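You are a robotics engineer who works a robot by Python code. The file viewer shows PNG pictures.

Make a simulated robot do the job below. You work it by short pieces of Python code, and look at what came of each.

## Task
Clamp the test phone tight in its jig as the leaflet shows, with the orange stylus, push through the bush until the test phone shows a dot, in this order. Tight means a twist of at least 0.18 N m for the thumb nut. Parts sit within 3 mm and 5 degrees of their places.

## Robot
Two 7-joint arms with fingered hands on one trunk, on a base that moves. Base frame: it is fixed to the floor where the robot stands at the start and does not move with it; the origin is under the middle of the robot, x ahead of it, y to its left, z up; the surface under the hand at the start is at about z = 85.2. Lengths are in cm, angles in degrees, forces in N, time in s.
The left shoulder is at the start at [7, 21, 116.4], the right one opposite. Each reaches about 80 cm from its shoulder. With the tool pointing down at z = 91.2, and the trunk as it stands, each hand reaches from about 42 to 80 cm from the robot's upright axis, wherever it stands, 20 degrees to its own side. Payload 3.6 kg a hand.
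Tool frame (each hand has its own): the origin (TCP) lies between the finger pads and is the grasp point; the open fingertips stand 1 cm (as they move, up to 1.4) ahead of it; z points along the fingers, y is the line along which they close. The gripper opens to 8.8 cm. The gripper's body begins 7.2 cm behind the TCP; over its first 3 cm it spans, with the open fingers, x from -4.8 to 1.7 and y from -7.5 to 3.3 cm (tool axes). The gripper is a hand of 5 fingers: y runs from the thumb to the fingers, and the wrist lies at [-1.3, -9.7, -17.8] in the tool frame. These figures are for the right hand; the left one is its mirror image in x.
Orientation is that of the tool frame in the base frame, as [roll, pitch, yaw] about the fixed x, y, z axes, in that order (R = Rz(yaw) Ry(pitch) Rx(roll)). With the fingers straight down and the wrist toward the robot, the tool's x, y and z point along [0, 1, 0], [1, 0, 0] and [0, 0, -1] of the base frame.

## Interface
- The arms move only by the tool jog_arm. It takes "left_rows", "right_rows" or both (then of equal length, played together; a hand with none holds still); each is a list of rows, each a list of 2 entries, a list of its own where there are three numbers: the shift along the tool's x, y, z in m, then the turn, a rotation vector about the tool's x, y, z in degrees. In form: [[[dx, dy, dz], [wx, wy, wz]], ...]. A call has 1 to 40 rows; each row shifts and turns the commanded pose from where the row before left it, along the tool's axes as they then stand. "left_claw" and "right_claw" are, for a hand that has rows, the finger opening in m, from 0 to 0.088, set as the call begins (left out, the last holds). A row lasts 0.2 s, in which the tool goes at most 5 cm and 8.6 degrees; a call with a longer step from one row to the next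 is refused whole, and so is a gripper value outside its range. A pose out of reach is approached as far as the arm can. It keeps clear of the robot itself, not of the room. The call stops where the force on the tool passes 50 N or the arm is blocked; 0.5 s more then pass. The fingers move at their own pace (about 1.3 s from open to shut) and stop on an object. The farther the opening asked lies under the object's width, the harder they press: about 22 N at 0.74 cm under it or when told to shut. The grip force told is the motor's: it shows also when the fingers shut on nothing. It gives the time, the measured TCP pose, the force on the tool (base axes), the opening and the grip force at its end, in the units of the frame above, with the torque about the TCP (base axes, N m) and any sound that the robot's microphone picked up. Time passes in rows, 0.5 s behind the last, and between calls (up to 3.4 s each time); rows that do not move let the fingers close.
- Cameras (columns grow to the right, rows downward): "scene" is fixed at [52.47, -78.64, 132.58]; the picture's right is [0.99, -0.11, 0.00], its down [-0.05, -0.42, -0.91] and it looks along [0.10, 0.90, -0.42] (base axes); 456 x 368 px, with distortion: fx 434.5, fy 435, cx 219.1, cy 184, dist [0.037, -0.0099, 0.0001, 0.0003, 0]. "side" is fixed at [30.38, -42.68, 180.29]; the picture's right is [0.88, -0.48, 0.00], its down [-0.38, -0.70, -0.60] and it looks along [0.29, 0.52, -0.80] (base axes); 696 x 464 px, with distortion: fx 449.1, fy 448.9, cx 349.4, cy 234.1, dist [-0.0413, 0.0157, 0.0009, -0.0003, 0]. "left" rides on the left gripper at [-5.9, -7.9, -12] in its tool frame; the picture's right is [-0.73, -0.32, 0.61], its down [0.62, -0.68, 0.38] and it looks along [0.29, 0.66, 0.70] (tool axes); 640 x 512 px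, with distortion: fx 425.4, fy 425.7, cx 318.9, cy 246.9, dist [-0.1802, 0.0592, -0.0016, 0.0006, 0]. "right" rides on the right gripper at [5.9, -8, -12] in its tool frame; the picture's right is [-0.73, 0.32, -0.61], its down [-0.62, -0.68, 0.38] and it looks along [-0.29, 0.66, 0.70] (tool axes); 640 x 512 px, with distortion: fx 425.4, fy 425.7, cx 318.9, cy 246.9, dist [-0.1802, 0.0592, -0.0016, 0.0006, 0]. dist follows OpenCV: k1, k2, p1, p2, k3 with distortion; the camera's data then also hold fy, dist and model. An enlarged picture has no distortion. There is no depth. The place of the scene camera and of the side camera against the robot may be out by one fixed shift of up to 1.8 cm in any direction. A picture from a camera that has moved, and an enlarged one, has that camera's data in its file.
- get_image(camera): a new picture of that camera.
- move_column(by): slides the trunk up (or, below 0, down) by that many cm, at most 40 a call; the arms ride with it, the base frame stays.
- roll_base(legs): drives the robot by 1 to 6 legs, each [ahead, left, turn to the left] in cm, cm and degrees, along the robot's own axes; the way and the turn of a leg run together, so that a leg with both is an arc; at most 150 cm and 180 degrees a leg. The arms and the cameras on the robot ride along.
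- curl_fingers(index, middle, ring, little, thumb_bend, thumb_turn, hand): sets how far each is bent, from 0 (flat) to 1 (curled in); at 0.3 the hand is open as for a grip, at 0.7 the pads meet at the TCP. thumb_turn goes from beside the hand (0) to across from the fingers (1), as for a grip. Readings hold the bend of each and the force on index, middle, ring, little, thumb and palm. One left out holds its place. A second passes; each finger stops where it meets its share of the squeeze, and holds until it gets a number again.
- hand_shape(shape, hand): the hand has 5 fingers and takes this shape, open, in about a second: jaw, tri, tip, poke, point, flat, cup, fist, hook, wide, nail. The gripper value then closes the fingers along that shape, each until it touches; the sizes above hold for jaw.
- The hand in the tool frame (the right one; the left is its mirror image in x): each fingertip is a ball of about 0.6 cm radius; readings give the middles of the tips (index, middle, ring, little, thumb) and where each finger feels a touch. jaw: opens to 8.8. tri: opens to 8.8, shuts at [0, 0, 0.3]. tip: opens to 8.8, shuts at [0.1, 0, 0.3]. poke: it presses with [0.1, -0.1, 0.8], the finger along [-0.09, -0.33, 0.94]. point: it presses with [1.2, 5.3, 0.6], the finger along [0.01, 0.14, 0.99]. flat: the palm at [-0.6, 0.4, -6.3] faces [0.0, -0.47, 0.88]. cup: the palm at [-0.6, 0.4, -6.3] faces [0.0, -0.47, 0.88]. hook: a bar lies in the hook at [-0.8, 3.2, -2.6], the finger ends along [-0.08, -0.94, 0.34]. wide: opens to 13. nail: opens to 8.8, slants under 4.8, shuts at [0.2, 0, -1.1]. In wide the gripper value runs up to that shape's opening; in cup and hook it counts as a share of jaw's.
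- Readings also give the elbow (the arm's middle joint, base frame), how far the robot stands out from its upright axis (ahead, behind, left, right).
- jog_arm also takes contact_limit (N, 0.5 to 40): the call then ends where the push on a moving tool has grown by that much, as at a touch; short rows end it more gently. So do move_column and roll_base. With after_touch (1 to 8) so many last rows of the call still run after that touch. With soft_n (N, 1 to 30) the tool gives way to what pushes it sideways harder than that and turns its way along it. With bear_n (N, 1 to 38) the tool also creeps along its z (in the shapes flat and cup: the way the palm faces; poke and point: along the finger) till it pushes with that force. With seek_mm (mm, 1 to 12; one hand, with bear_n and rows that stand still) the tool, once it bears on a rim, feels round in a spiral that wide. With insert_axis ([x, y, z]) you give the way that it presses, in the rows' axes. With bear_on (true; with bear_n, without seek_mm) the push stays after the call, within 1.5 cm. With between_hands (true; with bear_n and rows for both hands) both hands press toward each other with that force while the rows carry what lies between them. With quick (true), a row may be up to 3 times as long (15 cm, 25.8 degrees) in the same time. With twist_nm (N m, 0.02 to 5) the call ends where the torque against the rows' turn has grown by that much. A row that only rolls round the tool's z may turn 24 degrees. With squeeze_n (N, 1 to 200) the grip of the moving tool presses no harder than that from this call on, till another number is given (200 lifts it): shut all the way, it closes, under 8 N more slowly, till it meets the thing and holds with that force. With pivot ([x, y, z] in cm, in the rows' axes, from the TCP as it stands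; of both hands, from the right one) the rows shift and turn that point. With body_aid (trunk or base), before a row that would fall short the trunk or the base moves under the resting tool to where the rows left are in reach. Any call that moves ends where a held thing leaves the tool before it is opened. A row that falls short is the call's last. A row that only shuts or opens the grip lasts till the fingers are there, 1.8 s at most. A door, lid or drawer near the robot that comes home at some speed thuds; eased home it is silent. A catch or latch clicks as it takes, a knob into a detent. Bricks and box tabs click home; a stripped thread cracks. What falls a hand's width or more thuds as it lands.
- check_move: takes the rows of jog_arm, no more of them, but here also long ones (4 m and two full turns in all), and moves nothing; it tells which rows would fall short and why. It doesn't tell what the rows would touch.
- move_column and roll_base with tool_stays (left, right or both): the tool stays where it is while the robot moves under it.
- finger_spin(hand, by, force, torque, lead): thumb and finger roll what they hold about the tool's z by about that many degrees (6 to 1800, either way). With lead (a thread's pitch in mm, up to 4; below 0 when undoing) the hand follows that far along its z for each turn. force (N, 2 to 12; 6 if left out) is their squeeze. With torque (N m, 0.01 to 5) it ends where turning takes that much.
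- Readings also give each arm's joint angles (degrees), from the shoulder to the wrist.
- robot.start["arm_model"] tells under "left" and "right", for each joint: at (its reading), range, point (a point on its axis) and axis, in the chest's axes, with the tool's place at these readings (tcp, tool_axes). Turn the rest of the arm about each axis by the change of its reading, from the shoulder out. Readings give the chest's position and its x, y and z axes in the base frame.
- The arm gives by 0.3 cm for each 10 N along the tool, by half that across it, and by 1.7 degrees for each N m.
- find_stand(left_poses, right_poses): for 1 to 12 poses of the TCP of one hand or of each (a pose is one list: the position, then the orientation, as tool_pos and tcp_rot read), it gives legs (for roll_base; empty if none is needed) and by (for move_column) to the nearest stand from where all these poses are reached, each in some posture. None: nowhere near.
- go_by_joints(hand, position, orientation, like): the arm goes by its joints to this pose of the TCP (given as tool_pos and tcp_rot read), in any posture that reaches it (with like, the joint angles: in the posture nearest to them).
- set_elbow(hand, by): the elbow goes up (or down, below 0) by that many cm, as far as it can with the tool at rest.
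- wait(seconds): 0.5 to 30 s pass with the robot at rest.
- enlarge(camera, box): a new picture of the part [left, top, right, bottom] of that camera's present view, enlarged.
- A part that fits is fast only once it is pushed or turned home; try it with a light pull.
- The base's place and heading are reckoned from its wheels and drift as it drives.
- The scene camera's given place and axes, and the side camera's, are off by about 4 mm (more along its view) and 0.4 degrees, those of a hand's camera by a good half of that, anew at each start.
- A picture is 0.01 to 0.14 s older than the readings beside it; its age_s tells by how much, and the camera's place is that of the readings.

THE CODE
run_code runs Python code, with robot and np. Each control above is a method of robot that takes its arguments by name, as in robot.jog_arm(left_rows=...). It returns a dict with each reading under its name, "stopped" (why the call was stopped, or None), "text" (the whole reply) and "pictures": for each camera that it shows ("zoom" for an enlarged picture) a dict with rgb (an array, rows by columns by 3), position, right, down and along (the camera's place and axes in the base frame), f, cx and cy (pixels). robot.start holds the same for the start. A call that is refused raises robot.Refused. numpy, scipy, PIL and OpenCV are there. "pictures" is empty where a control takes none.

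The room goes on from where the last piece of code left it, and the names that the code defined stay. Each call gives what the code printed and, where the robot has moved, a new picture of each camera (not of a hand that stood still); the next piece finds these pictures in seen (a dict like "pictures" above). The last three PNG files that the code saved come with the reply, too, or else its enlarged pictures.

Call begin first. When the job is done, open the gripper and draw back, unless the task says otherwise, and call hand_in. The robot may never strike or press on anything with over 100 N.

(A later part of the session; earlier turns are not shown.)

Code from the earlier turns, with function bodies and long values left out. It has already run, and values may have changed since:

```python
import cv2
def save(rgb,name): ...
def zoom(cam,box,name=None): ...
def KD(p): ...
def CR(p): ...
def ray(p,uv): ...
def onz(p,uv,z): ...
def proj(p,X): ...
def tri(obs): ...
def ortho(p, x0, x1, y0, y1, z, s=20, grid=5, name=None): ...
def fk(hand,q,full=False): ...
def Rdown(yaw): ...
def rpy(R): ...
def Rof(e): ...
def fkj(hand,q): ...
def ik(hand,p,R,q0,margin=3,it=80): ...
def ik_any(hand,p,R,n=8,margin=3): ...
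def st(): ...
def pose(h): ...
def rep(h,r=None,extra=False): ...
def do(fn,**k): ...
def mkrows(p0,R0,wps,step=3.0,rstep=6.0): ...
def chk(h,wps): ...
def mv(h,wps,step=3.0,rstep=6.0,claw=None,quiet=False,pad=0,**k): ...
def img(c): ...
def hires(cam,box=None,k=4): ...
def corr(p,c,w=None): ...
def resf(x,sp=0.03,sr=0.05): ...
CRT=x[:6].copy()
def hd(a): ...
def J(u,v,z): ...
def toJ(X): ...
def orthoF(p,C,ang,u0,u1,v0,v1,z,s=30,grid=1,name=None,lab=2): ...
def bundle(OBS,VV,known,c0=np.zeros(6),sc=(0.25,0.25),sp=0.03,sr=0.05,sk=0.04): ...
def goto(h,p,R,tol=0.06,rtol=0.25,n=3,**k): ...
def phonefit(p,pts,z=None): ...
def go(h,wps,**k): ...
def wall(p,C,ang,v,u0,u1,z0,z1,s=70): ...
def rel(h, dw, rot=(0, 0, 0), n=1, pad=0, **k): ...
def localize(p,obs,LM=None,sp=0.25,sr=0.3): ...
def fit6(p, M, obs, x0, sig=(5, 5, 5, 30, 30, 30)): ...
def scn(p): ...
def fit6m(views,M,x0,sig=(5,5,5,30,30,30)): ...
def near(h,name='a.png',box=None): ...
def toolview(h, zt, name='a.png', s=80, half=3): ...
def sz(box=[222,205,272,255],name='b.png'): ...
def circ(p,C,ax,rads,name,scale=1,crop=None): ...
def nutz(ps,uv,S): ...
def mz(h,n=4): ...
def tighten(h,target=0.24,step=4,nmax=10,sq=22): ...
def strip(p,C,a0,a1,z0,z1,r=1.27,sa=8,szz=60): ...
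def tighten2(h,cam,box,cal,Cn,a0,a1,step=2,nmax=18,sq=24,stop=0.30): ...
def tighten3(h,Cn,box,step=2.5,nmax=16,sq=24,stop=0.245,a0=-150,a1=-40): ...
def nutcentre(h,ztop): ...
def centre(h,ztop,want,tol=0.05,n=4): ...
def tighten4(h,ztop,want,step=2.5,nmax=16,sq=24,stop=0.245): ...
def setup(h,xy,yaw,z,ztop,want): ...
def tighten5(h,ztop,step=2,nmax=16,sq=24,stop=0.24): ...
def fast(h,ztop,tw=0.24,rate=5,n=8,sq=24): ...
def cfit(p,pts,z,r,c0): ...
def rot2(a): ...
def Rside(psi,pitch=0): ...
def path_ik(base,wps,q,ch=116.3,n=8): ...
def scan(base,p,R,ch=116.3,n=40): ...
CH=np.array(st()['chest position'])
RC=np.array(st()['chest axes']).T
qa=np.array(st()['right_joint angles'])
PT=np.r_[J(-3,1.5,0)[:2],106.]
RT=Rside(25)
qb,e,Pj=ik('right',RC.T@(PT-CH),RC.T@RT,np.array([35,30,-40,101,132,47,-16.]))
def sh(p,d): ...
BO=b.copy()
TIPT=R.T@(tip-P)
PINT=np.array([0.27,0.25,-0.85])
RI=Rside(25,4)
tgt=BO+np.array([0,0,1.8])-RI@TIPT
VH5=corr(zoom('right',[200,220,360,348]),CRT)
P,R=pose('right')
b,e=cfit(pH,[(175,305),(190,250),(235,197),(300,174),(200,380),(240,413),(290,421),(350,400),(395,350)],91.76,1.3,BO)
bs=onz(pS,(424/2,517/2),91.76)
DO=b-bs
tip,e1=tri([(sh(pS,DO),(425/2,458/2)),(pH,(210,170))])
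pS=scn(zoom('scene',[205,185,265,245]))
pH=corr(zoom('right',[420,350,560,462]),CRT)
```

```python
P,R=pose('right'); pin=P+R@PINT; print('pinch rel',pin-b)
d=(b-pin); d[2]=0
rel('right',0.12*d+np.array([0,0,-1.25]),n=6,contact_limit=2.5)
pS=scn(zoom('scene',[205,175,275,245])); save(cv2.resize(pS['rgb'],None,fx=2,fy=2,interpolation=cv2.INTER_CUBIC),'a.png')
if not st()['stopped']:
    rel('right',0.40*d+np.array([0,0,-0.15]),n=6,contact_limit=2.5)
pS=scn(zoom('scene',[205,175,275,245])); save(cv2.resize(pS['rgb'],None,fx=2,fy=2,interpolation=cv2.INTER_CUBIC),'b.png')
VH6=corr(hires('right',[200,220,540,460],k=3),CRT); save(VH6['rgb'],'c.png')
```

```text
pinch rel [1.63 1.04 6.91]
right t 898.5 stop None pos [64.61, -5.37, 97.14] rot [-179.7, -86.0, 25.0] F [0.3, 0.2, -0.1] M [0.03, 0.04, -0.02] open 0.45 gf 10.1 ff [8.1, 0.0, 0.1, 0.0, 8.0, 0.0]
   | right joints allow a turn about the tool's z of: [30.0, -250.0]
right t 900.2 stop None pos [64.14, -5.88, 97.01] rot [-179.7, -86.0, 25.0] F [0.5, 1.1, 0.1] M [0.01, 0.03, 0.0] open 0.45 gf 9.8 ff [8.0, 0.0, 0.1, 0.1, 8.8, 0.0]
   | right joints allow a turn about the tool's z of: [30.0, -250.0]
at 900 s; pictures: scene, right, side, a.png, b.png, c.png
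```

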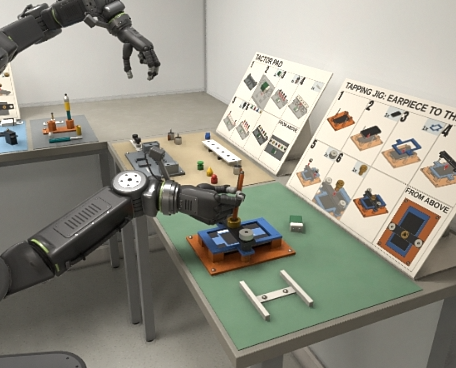

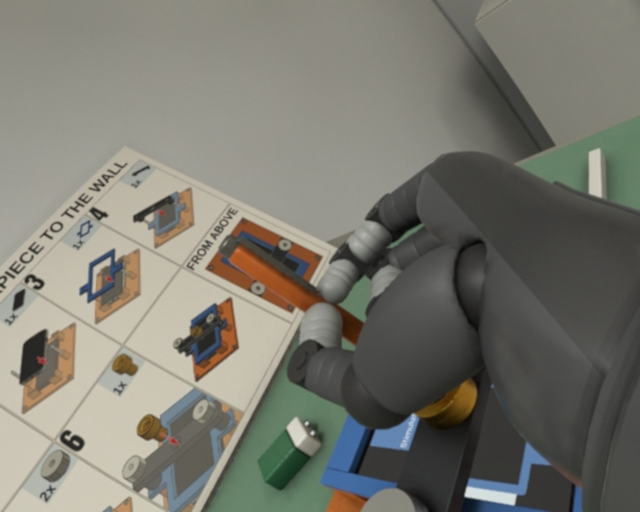

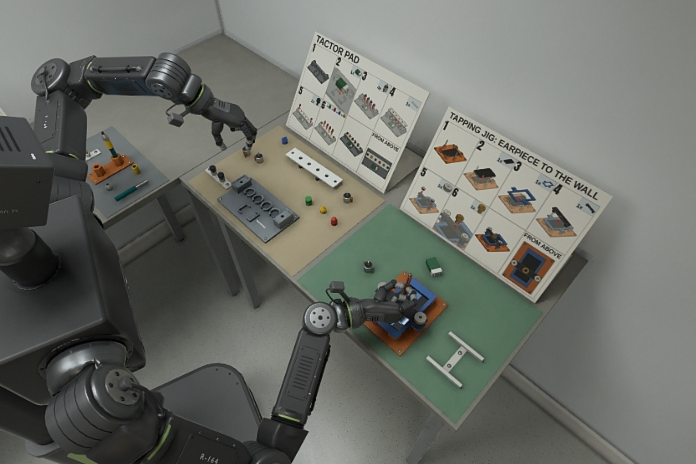

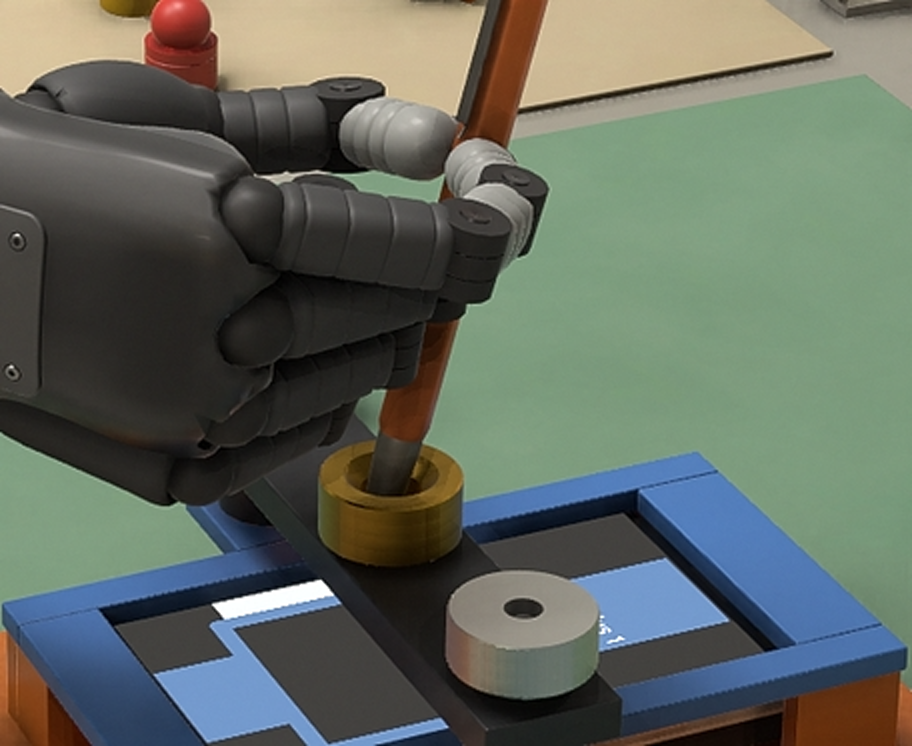

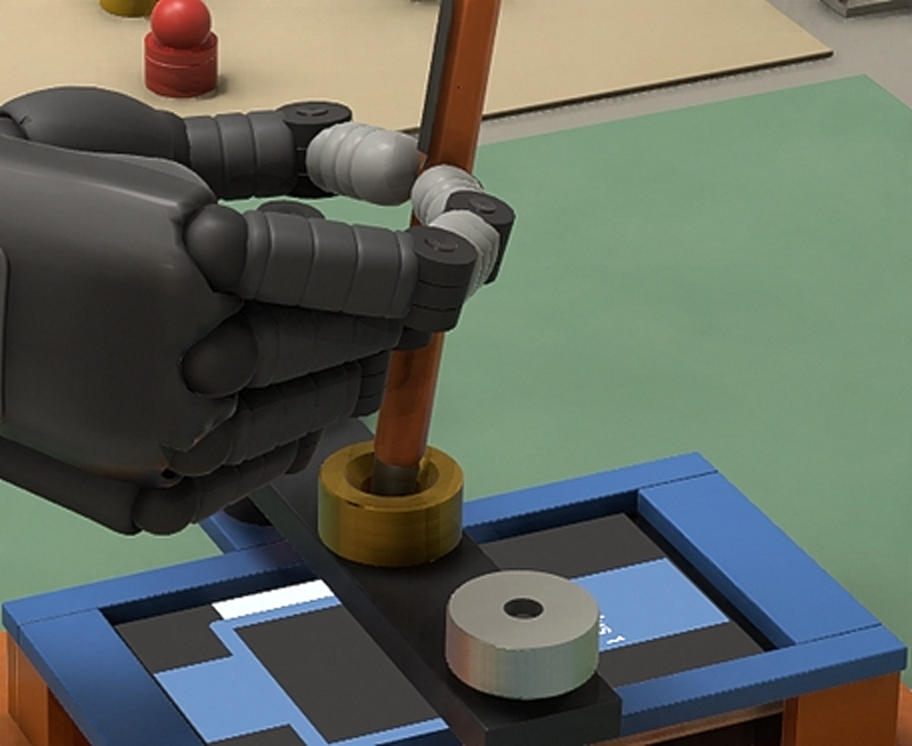

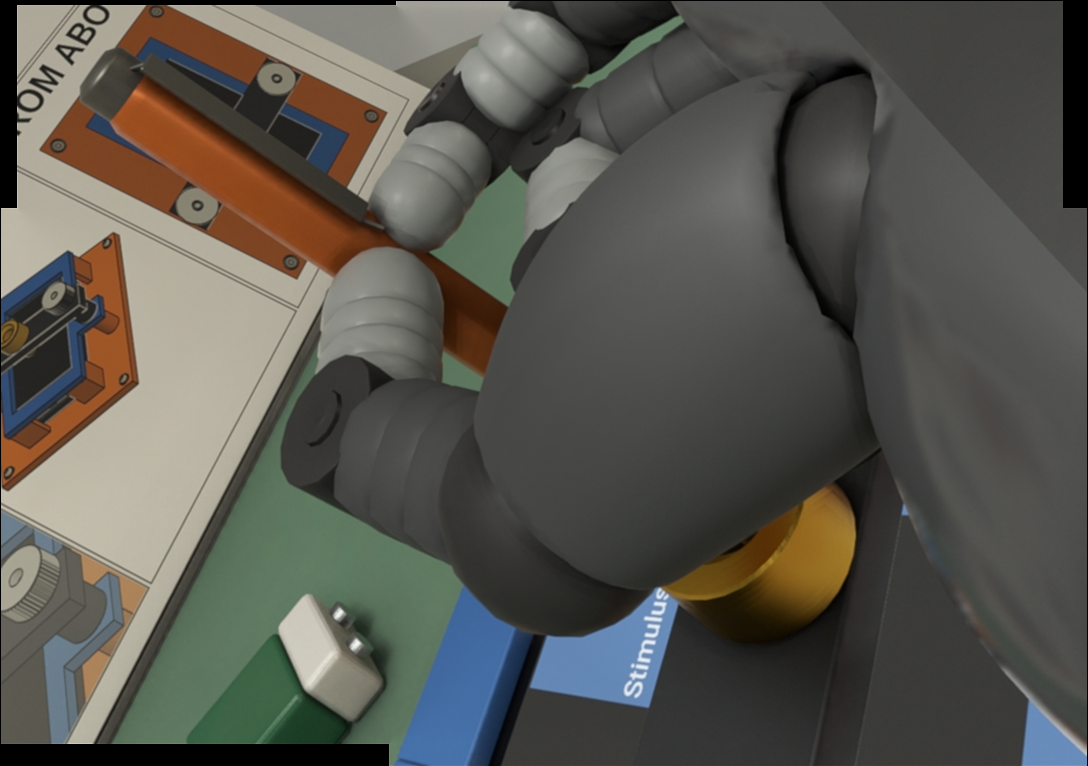

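```python
P,R=pose('right'); pin=P+R@PINT; print('pinch rel',pin-b)
d=(b-pin); d[2]=0
rel('right',0.9*d+np.array([0,0,-0.2]),n=6,contact_limit=2.5); rep('right',extra=True)
pS=scn(zoom('scene',[195,160,285,250])); save(cv2.resize(pS['rgb'],None,fx=2,fy=2,interpolation=cv2.INTER_CUBIC),'b.png')
VH6=corr(hires('right',[200,220,540,460],k=3),CRT); save(VH6['rgb'],'c.png')
```

```text
pinch rel [0.83 0.55 5.58]
right t 901.8 stop None pos [63.34, -6.36, 96.69] rot [-179.7, -86.0, 25.0] F [0.4, 0.7, 0.3] M [0.04, 0.0, 0.0] open 0.45 gf 10.0 ff [8.3, 0.1, 0.0, 0.1, 9.3, 0.0]
   | right joints allow a turn about the tool's z of: [30.0, -250.0]
right t 901.8 stop None pos [63.34, -6.36, 96.69] rot [-179.7, -86.0, 25.0] F [0.4, 0.7, 0.3] M [0.04, 0.0, 0.0] open 0.45 gf 10.0 ff [8.3, 0.1, 0.0, 0.1, 9.3, 0.0]
   | right joints allow a turn about the tool's z of: [30.0, -250.0]
   q [26.3, 29.8, -43.3, 105.1, 141.4, 59.4, -18.9] elbow [21.5, -24.51, 92.44] tips [[0.29, 1.07, -1.14], [-0.67, -0.27, -4.9], [-2.21, -0.4, -5.55], [-3.15, -0.33, -5.91], [0.17, -0.46, -1.24]]
at 902 s; pictures: scene, right, side, b.png, c.png
```

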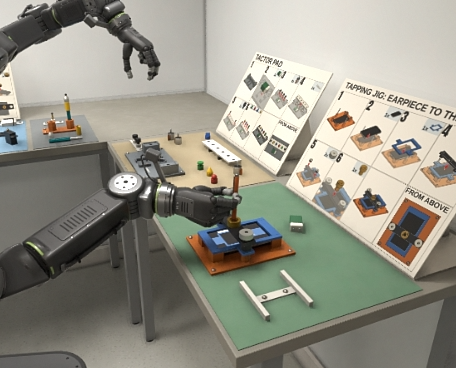

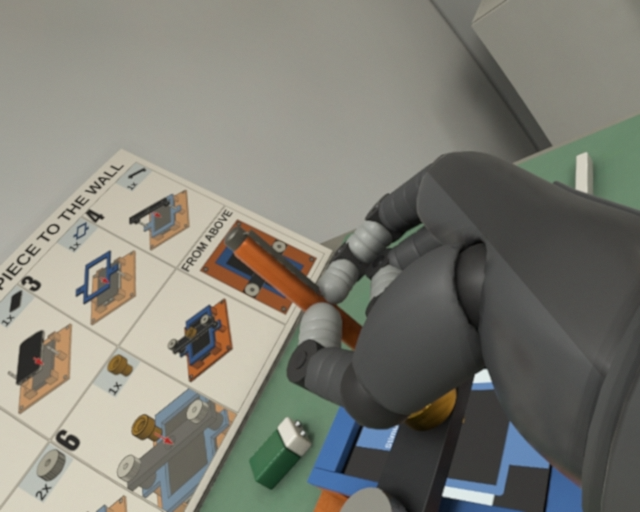

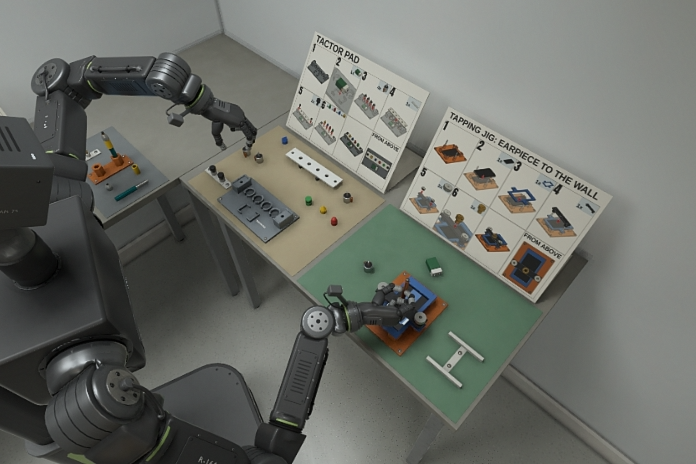

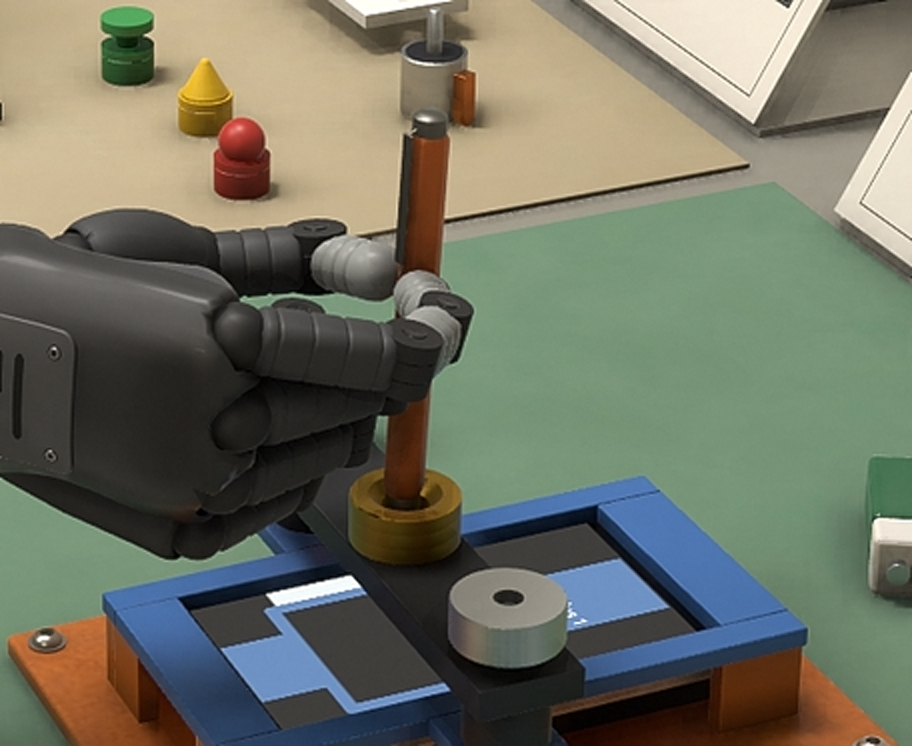

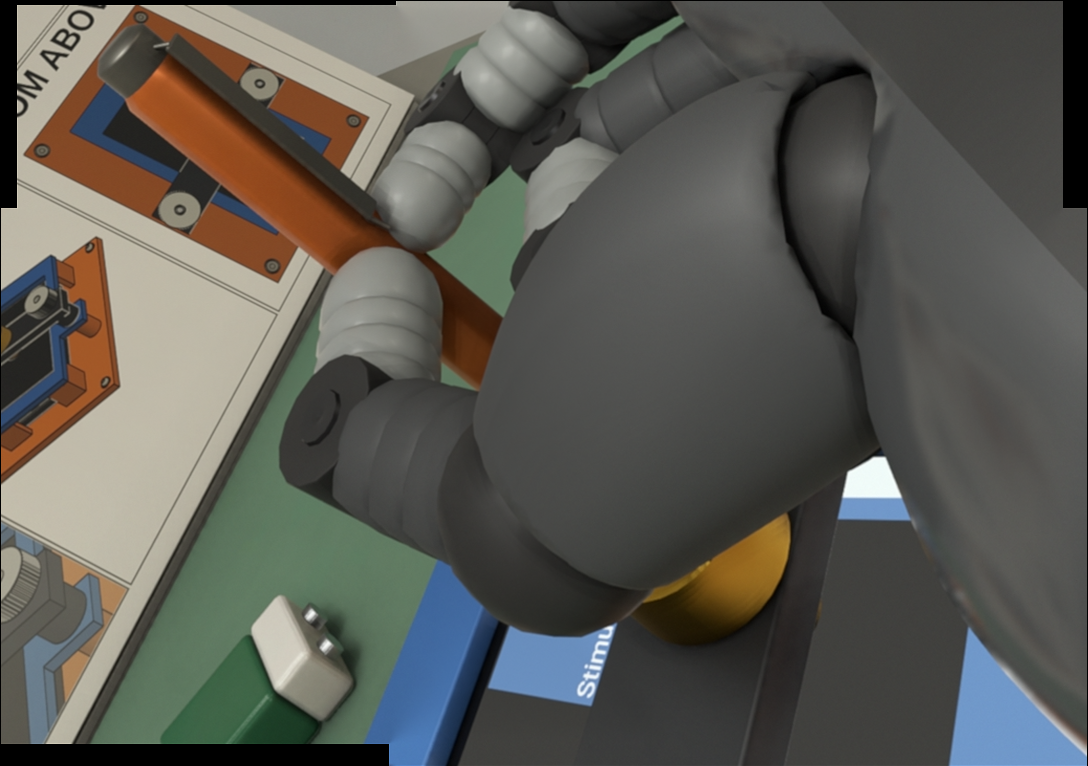

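```python
top,e2=tri([(sh(pS,DO),(430/2,117/2)),(VH6,(117,47))]); print('top rel',top-b,e2)
dd=-(top-b)*0.55; dd[2]=0; print(dd)
rel('right',dd+np.array([0,0,-0.5]),n=4,contact_limit=2.5)
if not st()['stopped']: rel('right',[0,0,-1.15],n=8,contact_limit=2.5)
rep('right',extra=True)
pS=scn(zoom('scene',[195,170,285,260])); save(cv2.resize(pS['rgb'],None,fx=2,fy=2,interpolation=cv2.INTER_CUBIC),'b.png')
VH6=corr(hires('right',[200,220,600,500],k=3),CRT); save(VH6['rgb'],'c.png')
```

```text
top rel [0.45 0.11 9.29] [0.02 0.02]
[-0.25 -0.06  0.  ]
right t 903.0 stop None pos [63.09, -6.37, 96.27] rot [-179.7, -86.1, 25.0] F [1.0, 0.8, 2.0] M [0.02, -0.03, -0.01] open 0.46 gf 9.9 ff [7.2, 0.0, 0.1, 0.1, 8.7, 0.1]
   | right joints allow a turn about the tool's z of: [30.0, -250.0]
right t 905.1 stop None pos [63.11, -6.49, 95.2] rot [-179.7, -86.0, 25.0] F [1.2, 0.7, 0.8] M [0.03, 0.0, 0.02] open 0.46 gf 9.8 ff [7.2, 0.0, 0.1, 0.0, 8.6, 0.0]
   | right joints allow a turn about the tool's z of: [30.0, -250.0]
right t 905.1 stop None pos [63.11, -6.49, 95.2] rot [-179.7, -86.0, 25.0] F [1.2, 0.7, 0.8] M [0.03, 0.0, 0.02] open 0.46 gf 9.8 ff [7.2, 0.0, 0.1, 0.0, 8.6, 0.0]
   | right joints allow a turn about the tool's z of: [30.0, -250.0]
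   q [24.7, 29.5, -43.6, 103.7, 138.8, 58.1, -16.6] elbow [20.75, -24.7, 91.97] tips [[0.29, 1.07, -1.14], [-0.67, -0.27, -4.9], [-2.21, -0.4, -5.55], [-3.15, -0.33, -5.91], [0.24, -0.52, -1.16]]
at 905 s; pictures: scene, right, side, b.png, c.png
```

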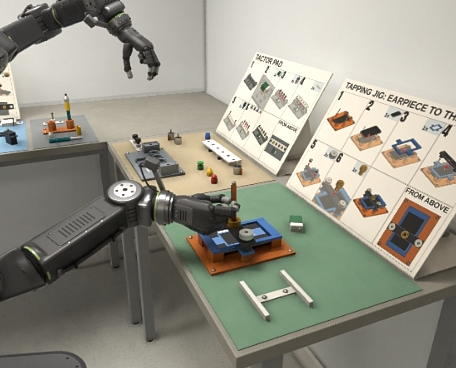

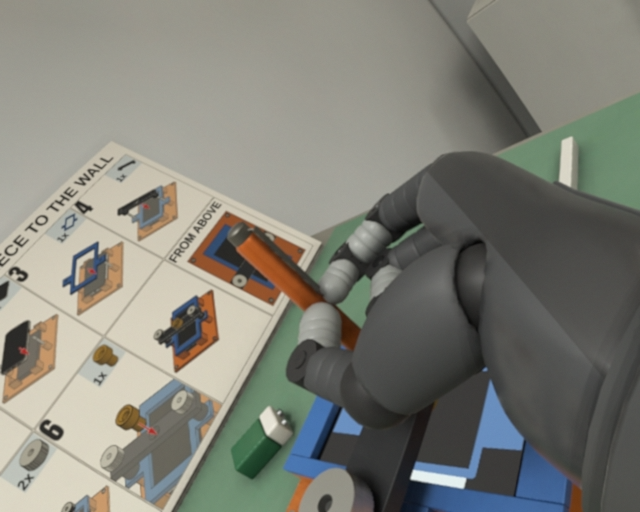

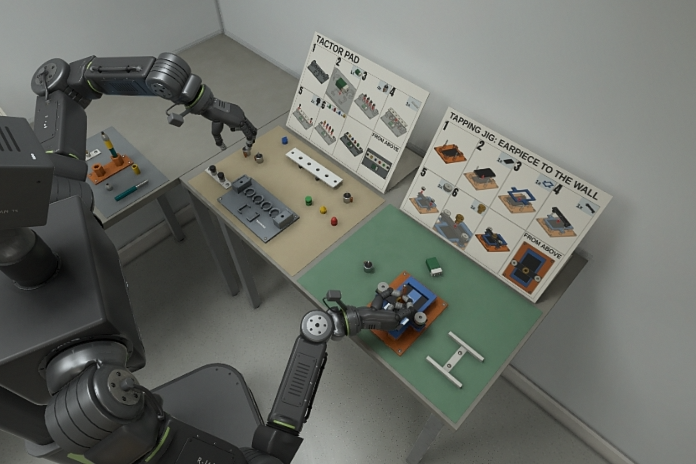

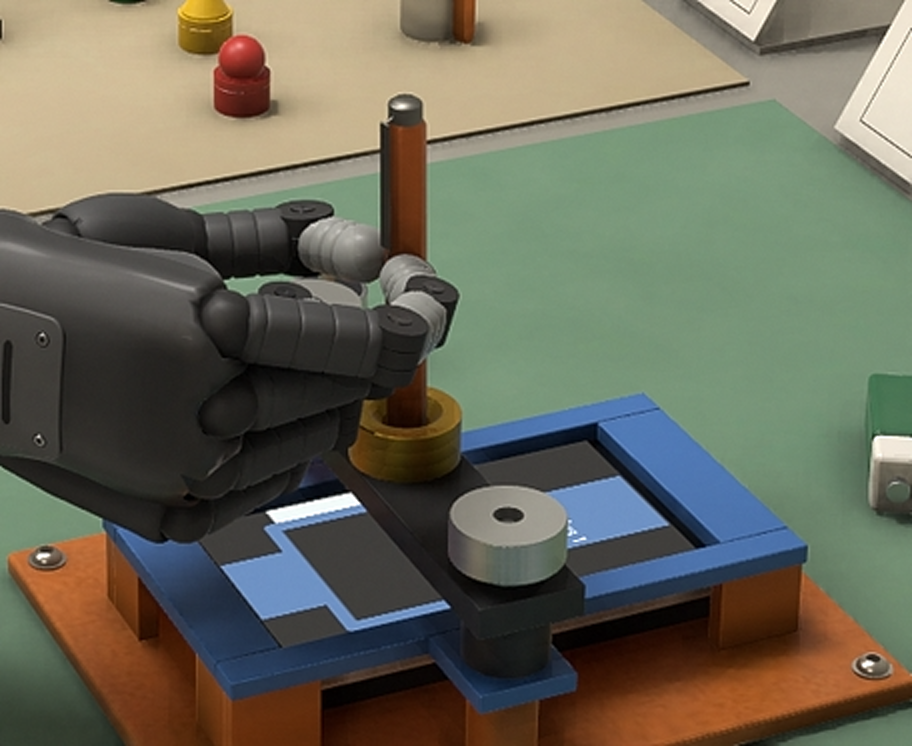

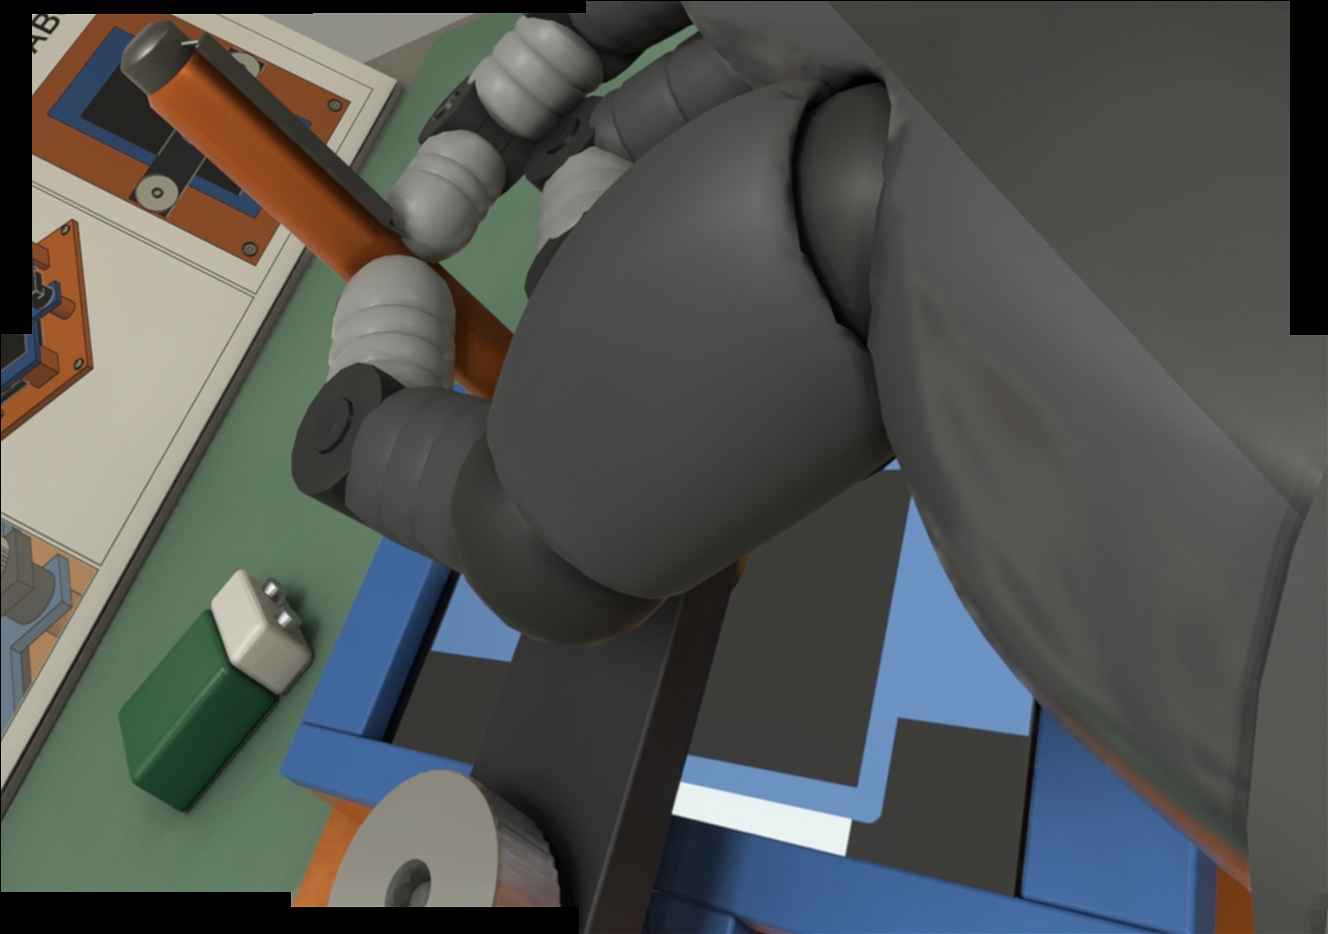

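```python
top,e2=tri([(sh(pS,DO),(404/2,102/2)),(VH6,(143,42))]); print('top rel',top-b,e2, 'tip end z',top[2]-11.2)
ims=[]
def look():
    p=corr(zoom('right',[380,370,520,482]),CRT); ims.append(cv2.resize(p['rgb'],(400,320),interpolation=cv2.INTER_AREA)); return p
look()
rel('right',[0.12,0.07,-0.4],n=3,contact_limit=2.5,pad=3); look()
if not st()['stopped']:
    rel('right',[0,0,-0.3],n=3,contact_limit=2.5,pad=3); look()
save(np.hstack(ims),'a.png')
pS=scn(zoom('scene',[195,170,285,260])); save(cv2.resize(pS['rgb'],None,fx=2,fy=2,interpolation=cv2.INTER_CUBIC),'b.png')
```

```text
top rel [-0.14 -0.17  7.83] [0.04 0.04] tip end z 88.39145612072485
right t 906.4 stop None pos [63.18, -6.38, 94.8] rot [-179.7, -86.0, 25.0] F [-0.5, 0.8, -0.1] M [0.01, -0.02, 0.02] open 0.46 gf 9.5 ff [7.3, 0.0, 0.0, 0.1, 8.3, 0.1]
   | right joints allow a turn about the tool's z of: [30.0, -250.0]
right t 907.8 stop None pos [63.24, -6.19, 94.55] rot [-179.7, -86.0, 25.0] F [0.2, -0.2, 0.2] M [0.02, -0.01, -0.03] open 0.46 gf 9.3 ff [7.3, 0.0, 0.1, 0.0, 8.3, 0.1]
   | right joints allow a turn about the tool's z of: [30.0, -250.0]
at 908 s; pictures: scene, right, side, a.png, b.png
```

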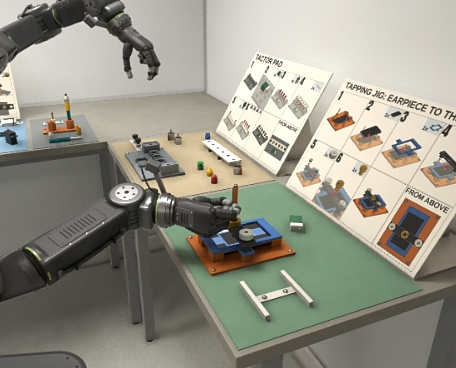

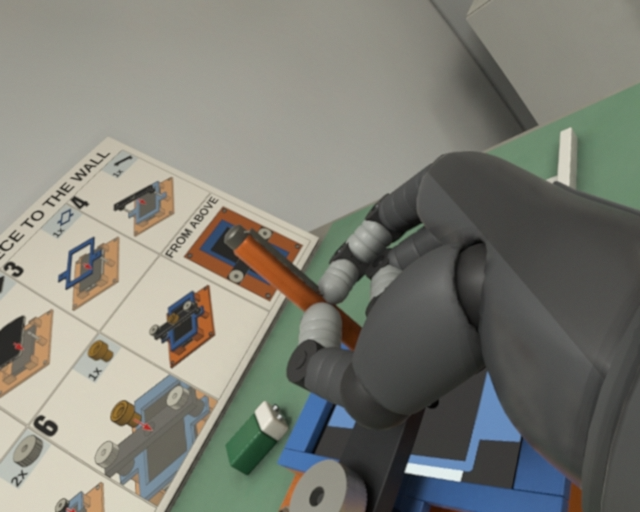

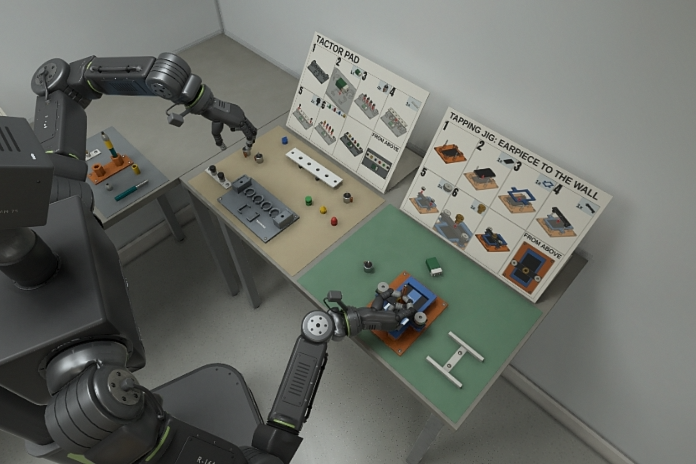

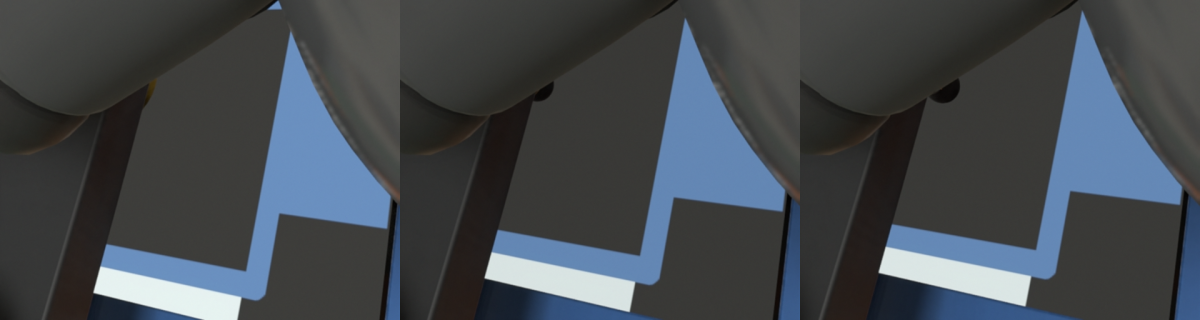

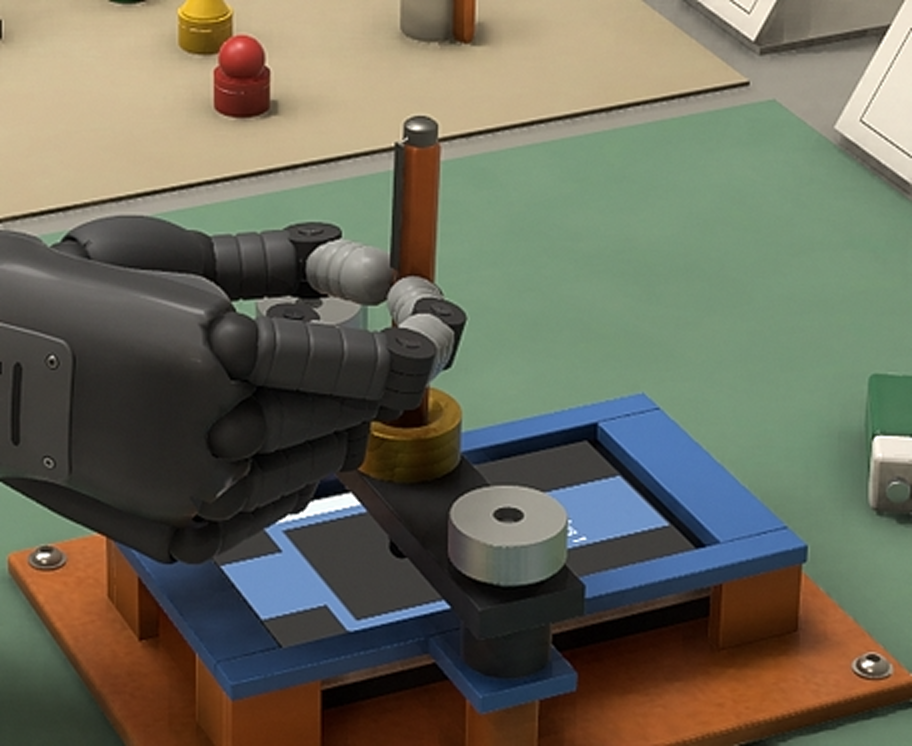

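```python
ims=[]
rel('right',[0,0,-0.2],n=2,contact_limit=2.5,pad=3); look()
save(np.hstack(ims),'a.png')
pS=scn(zoom('scene',[205,205,275,261])); save(cv2.resize(pS['rgb'],None,fx=2,fy=2,interpolation=cv2.INTER_CUBIC),'b.png')
```

```text
right t 909.0 stop stopped in row 4 (right hand): the force on the tool changed by as much as was asked; the commanded pose now lies on the row's line, as far along as the tool got pos [63.21, -6.22, 94.46] rot [-179.7, -86.0, 25.0] F [-0.6, 0.5, 0.9] M [0.02, -0.02, 0.01] open 0.46 gf 9.9 ff [7.3, 0.0, 0.0, 0.0, 8.4, 0.0]
   | right joints allow a turn about the tool's z of: [30.0, -250.0]
   | stopped in row 4 (right hand): the force on the tool changed by as much as was asked; the commanded pose now lies on the row's line, as far along as the tool got
at 909 s; pictures: scene, side, a.png, b.png
```

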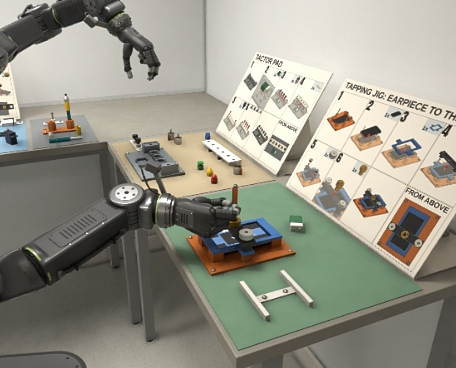

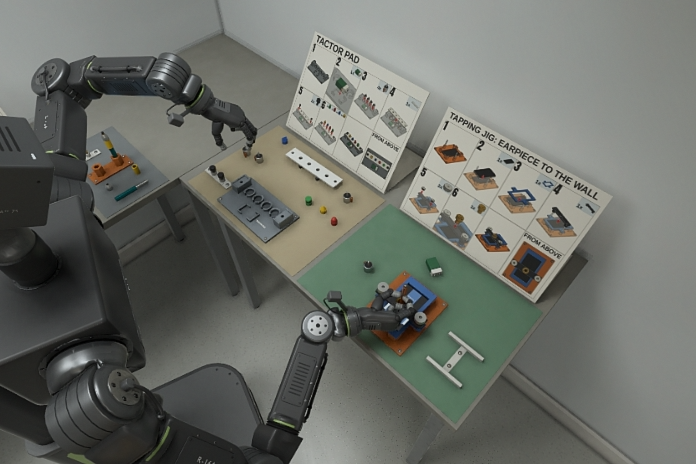

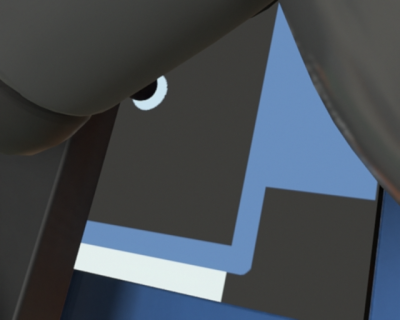

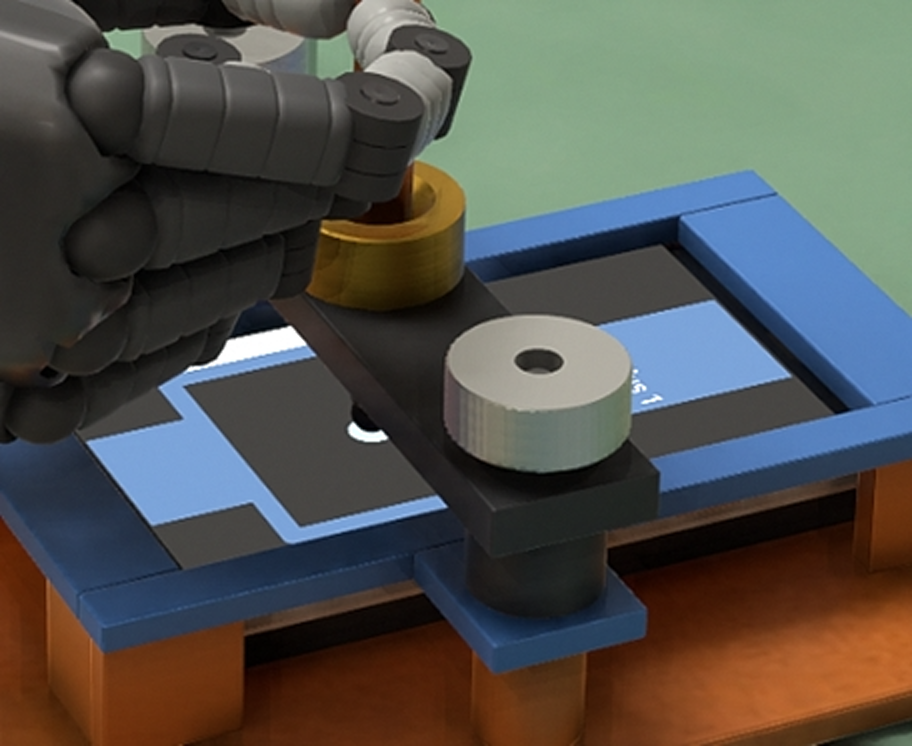

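```python
ims=[]
rel('right',[-0.03,-0.08,1.2],n=4,contact_limit=4); look()
rel('right',[0,0,1.3],n=4,contact_limit=4)
rel('right',[0.3,0.15,2.5],n=7,contact_limit=4)
rel('right',[0,0,2.5],n=4); rep('right',extra=True)
save(np.hstack(ims),'a.png')
pS=scn(zoom('scene',[185,150,305,261])); save(cv2.resize(pS['rgb'],None,fx=2,fy=2,interpolation=cv2.INTER_CUBIC),'b.png')
VH7=corr(hires('right',[200,220,600,512],k=3),CRT); save(VH7['rgb'],'c.png')
```

```text
right t 910.4 stop None pos [63.17, -6.32, 95.62] rot [-179.7, -86.0, 25.0] F [-0.2, -0.1, -0.6] M [0.04, -0.01, -0.01] open 0.46 gf 9.8 ff [7.3, 0.1, 0.1, 0.0, 8.4, 0.0]
   | right joints allow a turn about the tool's z of: [30.0, -250.0]
right t 911.6 stop None pos [63.15, -6.37, 96.95] rot [-179.7, -86.0, 25.0] F [0.8, 0.1, -0.4] M [0.02, -0.01, -0.01] open 0.46 gf 9.6 ff [7.2, 0.0, 0.0, 0.1, 8.3, 0.0]
   | right joints allow a turn about the tool's z of: [30.0, -250.0]
right t 913.5 stop None pos [63.42, -6.17, 99.55] rot [-179.7, -85.9, 25.0] F [0.2, 0.3, 0.1] M [0.03, 0.0, 0.0] open 0.46 gf 10.1 ff [7.7, 0.0, 0.1, 0.0, 8.1, 0.0]
   | right joints allow a turn about the tool's z of: [30.0, -240.0]
right t 914.9 stop None pos [63.46, -6.2, 101.78] rot [-179.7, -86.0, 25.0] F [-0.6, -0.6, -0.8] M [-0.01, 0.04, 0.03] open 0.46 gf 10.4 ff [7.6, 0.0, 0.1, 0.0, 8.0, 0.1]
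   | right joints allow a turn about the tool's z of: [20.0, -240.0]
right t 914.9 stop None pos [63.46, -6.2, 101.78] rot [-179.7, -86.0, 25.0] F [-0.6, -0.6, -0.8] M [-0.01, 0.04, 0.03] open 0.46 gf 10.4 ff [7.6, 0.0, 0.1, 0.0, 8.0, 0.1]
   | right joints allow a turn about the tool's z of: [20.0, -240.0]
   q [30.2, 29.9, -41.3, 110.1, 148.6, 63.7, -26.8] elbow [23.07, -24.85, 93.79] tips [[0.31, 0.99, -1.1], [-0.67, -0.27, -4.9], [-2.21, -0.4, -5.55], [-3.15, -0.33, -5.91], [0.25, -0.51, -1.34]]
at 915 s; pictures: scene, right, side, a.png, b.png, c.png
```

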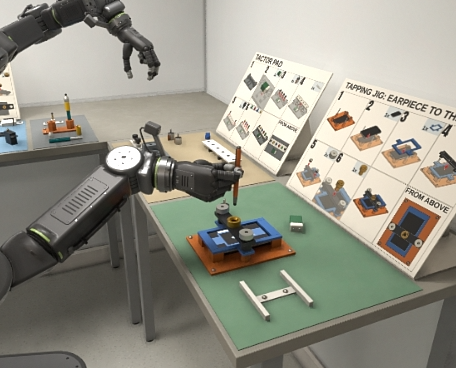

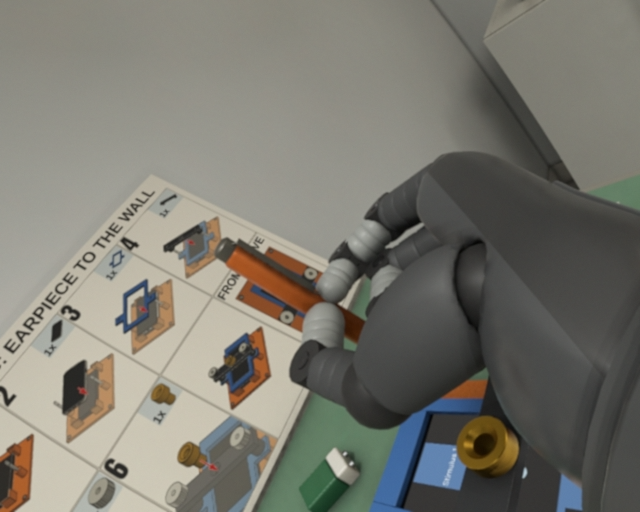

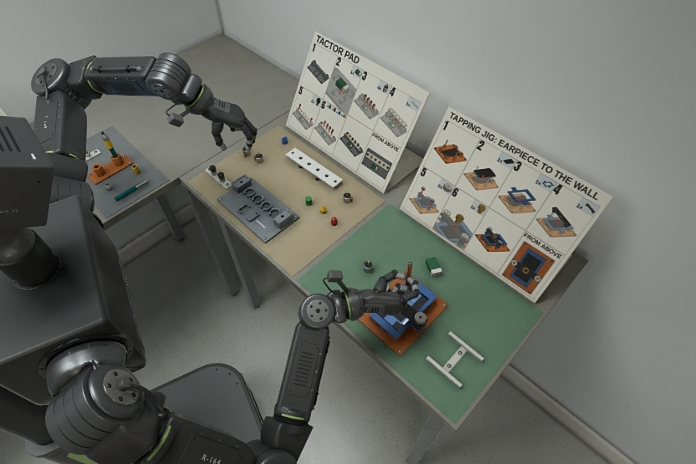

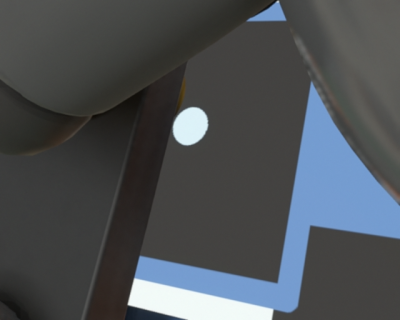

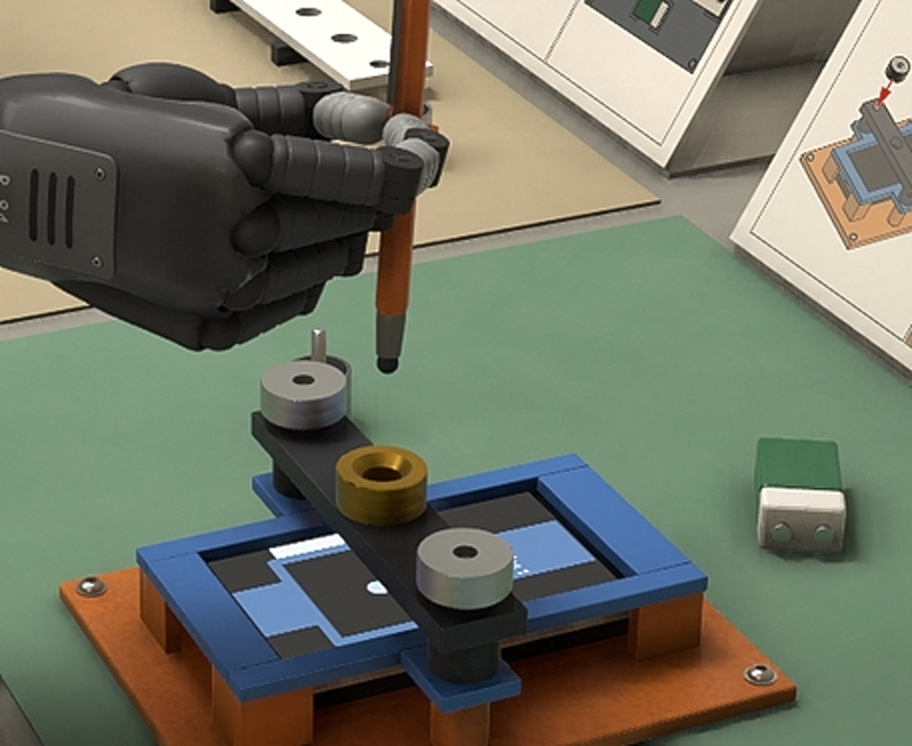

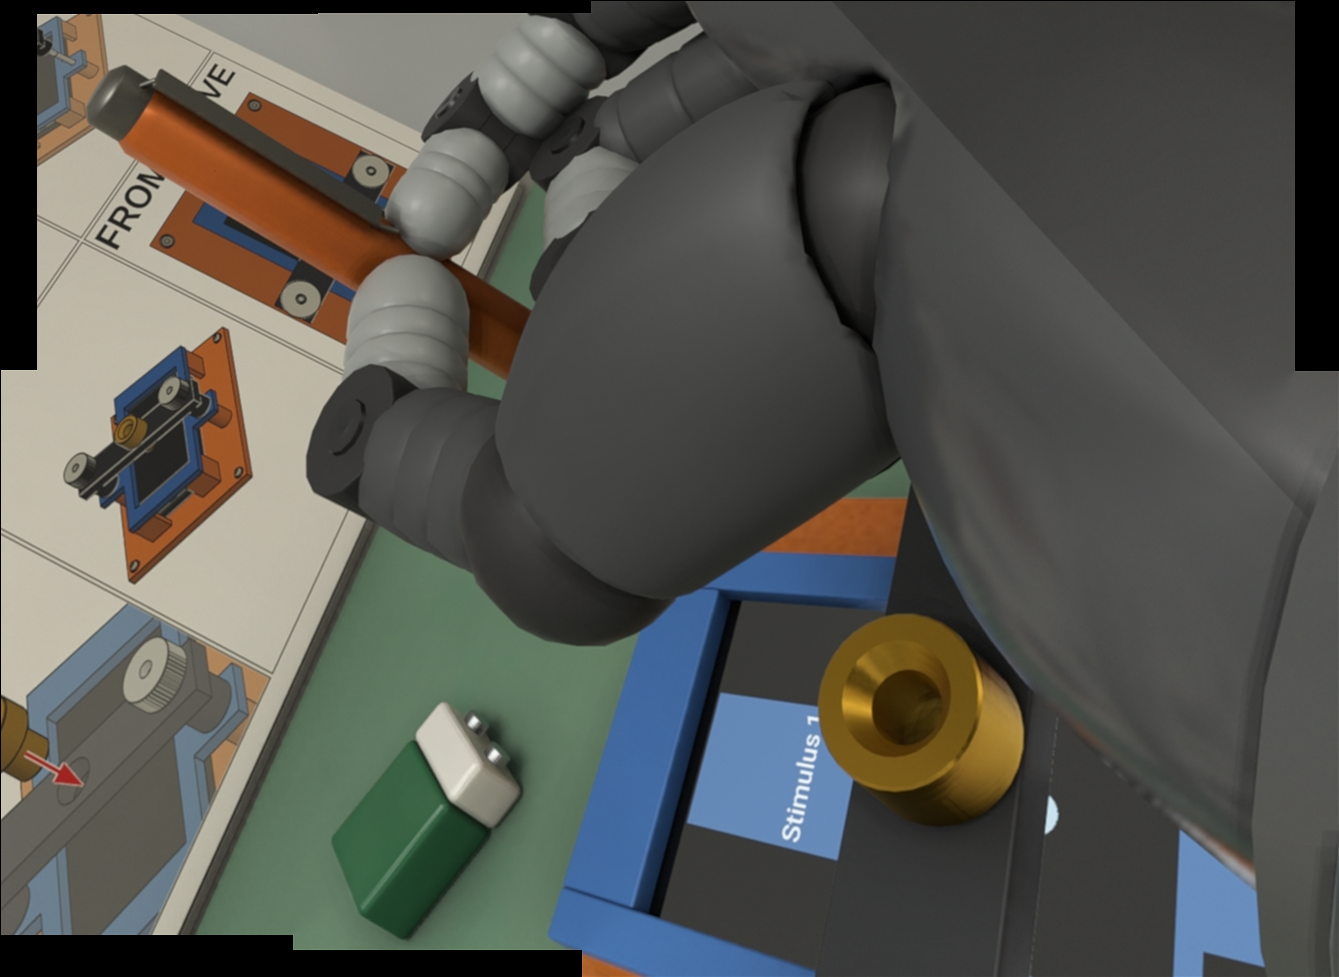

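```python
go('right',[(PT,RT)],step=1.2,rstep=3)
wp=[]
for t in (0.85,0.7,0.55):
    qt=qa+(qb-qa)*t; T,R_=fk('right',qt); wp.append((RC@T+CH,RC@R_))
go('right',wp,step=1.5,rstep=3.5); rep('right',extra=True); print(np.round(qt))
VH8=corr(hires('right',[180,200,500,440],k=3),CRT); save(VH8['rgb'],'a.png')
```

```text
right t 916.3 stop None pos [60.5, -6.45, 106.41] rot [-9.7, -89.9, -145.2] F [0.2, 0.1, -0.2] M [-0.02, -0.04, -0.02] open 0.46 gf 10.1 ff [7.6, 0.1, 0.1, 0.0, 7.9, 0.0]
   | right joints allow a turn about the tool's z of: [20.0, -240.0]
   err [-0.07  0.06  0.41] [ 0.06 -0.08  0.1 ]
right t 921.3 stop None pos [56.93, 16.49, 115.18] rot [98.1, -43.2, 161.6] F [-0.6, 0.1, 0.5] M [0.02, -0.01, -0.03] open 0.42 gf 9.8 ff [7.2, 0.0, 0.0, 0.1, 7.5, 0.0]
   | right joints allow a turn about the tool's z of: [30.0, -150.0]
   err [ 0.06 -0.03 -0.33] [-0.3  -0.07 -0.04]
right t 921.3 stop None pos [56.93, 16.49, 115.18] rot [98.1, -43.2, 161.6] F [-0.6, 0.1, 0.5] M [0.02, -0.01, -0.03] open 0.42 gf 9.8 ff [7.2, 0.0, 0.0, 0.1, 7.5, 0.0]
   | right joints allow a turn about the tool's z of: [30.0, -150.0]
   q [55.5, 29.0, -58.8, 103.4, 133.2, 10.5, -27.0] elbow [31.13, -24.11, 101.7] tips [[0.31, 0.99, -1.1], [-0.67, -0.27, -4.9], [-2.21, -0.4, -5.55], [-3.15, -0.33, -5.91], [0.27, -0.52, -1.25]]
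[ 60.  30. -64. 103. 125.  14. -15.]
at 921 s; pictures: scene, right, side, a.png
```

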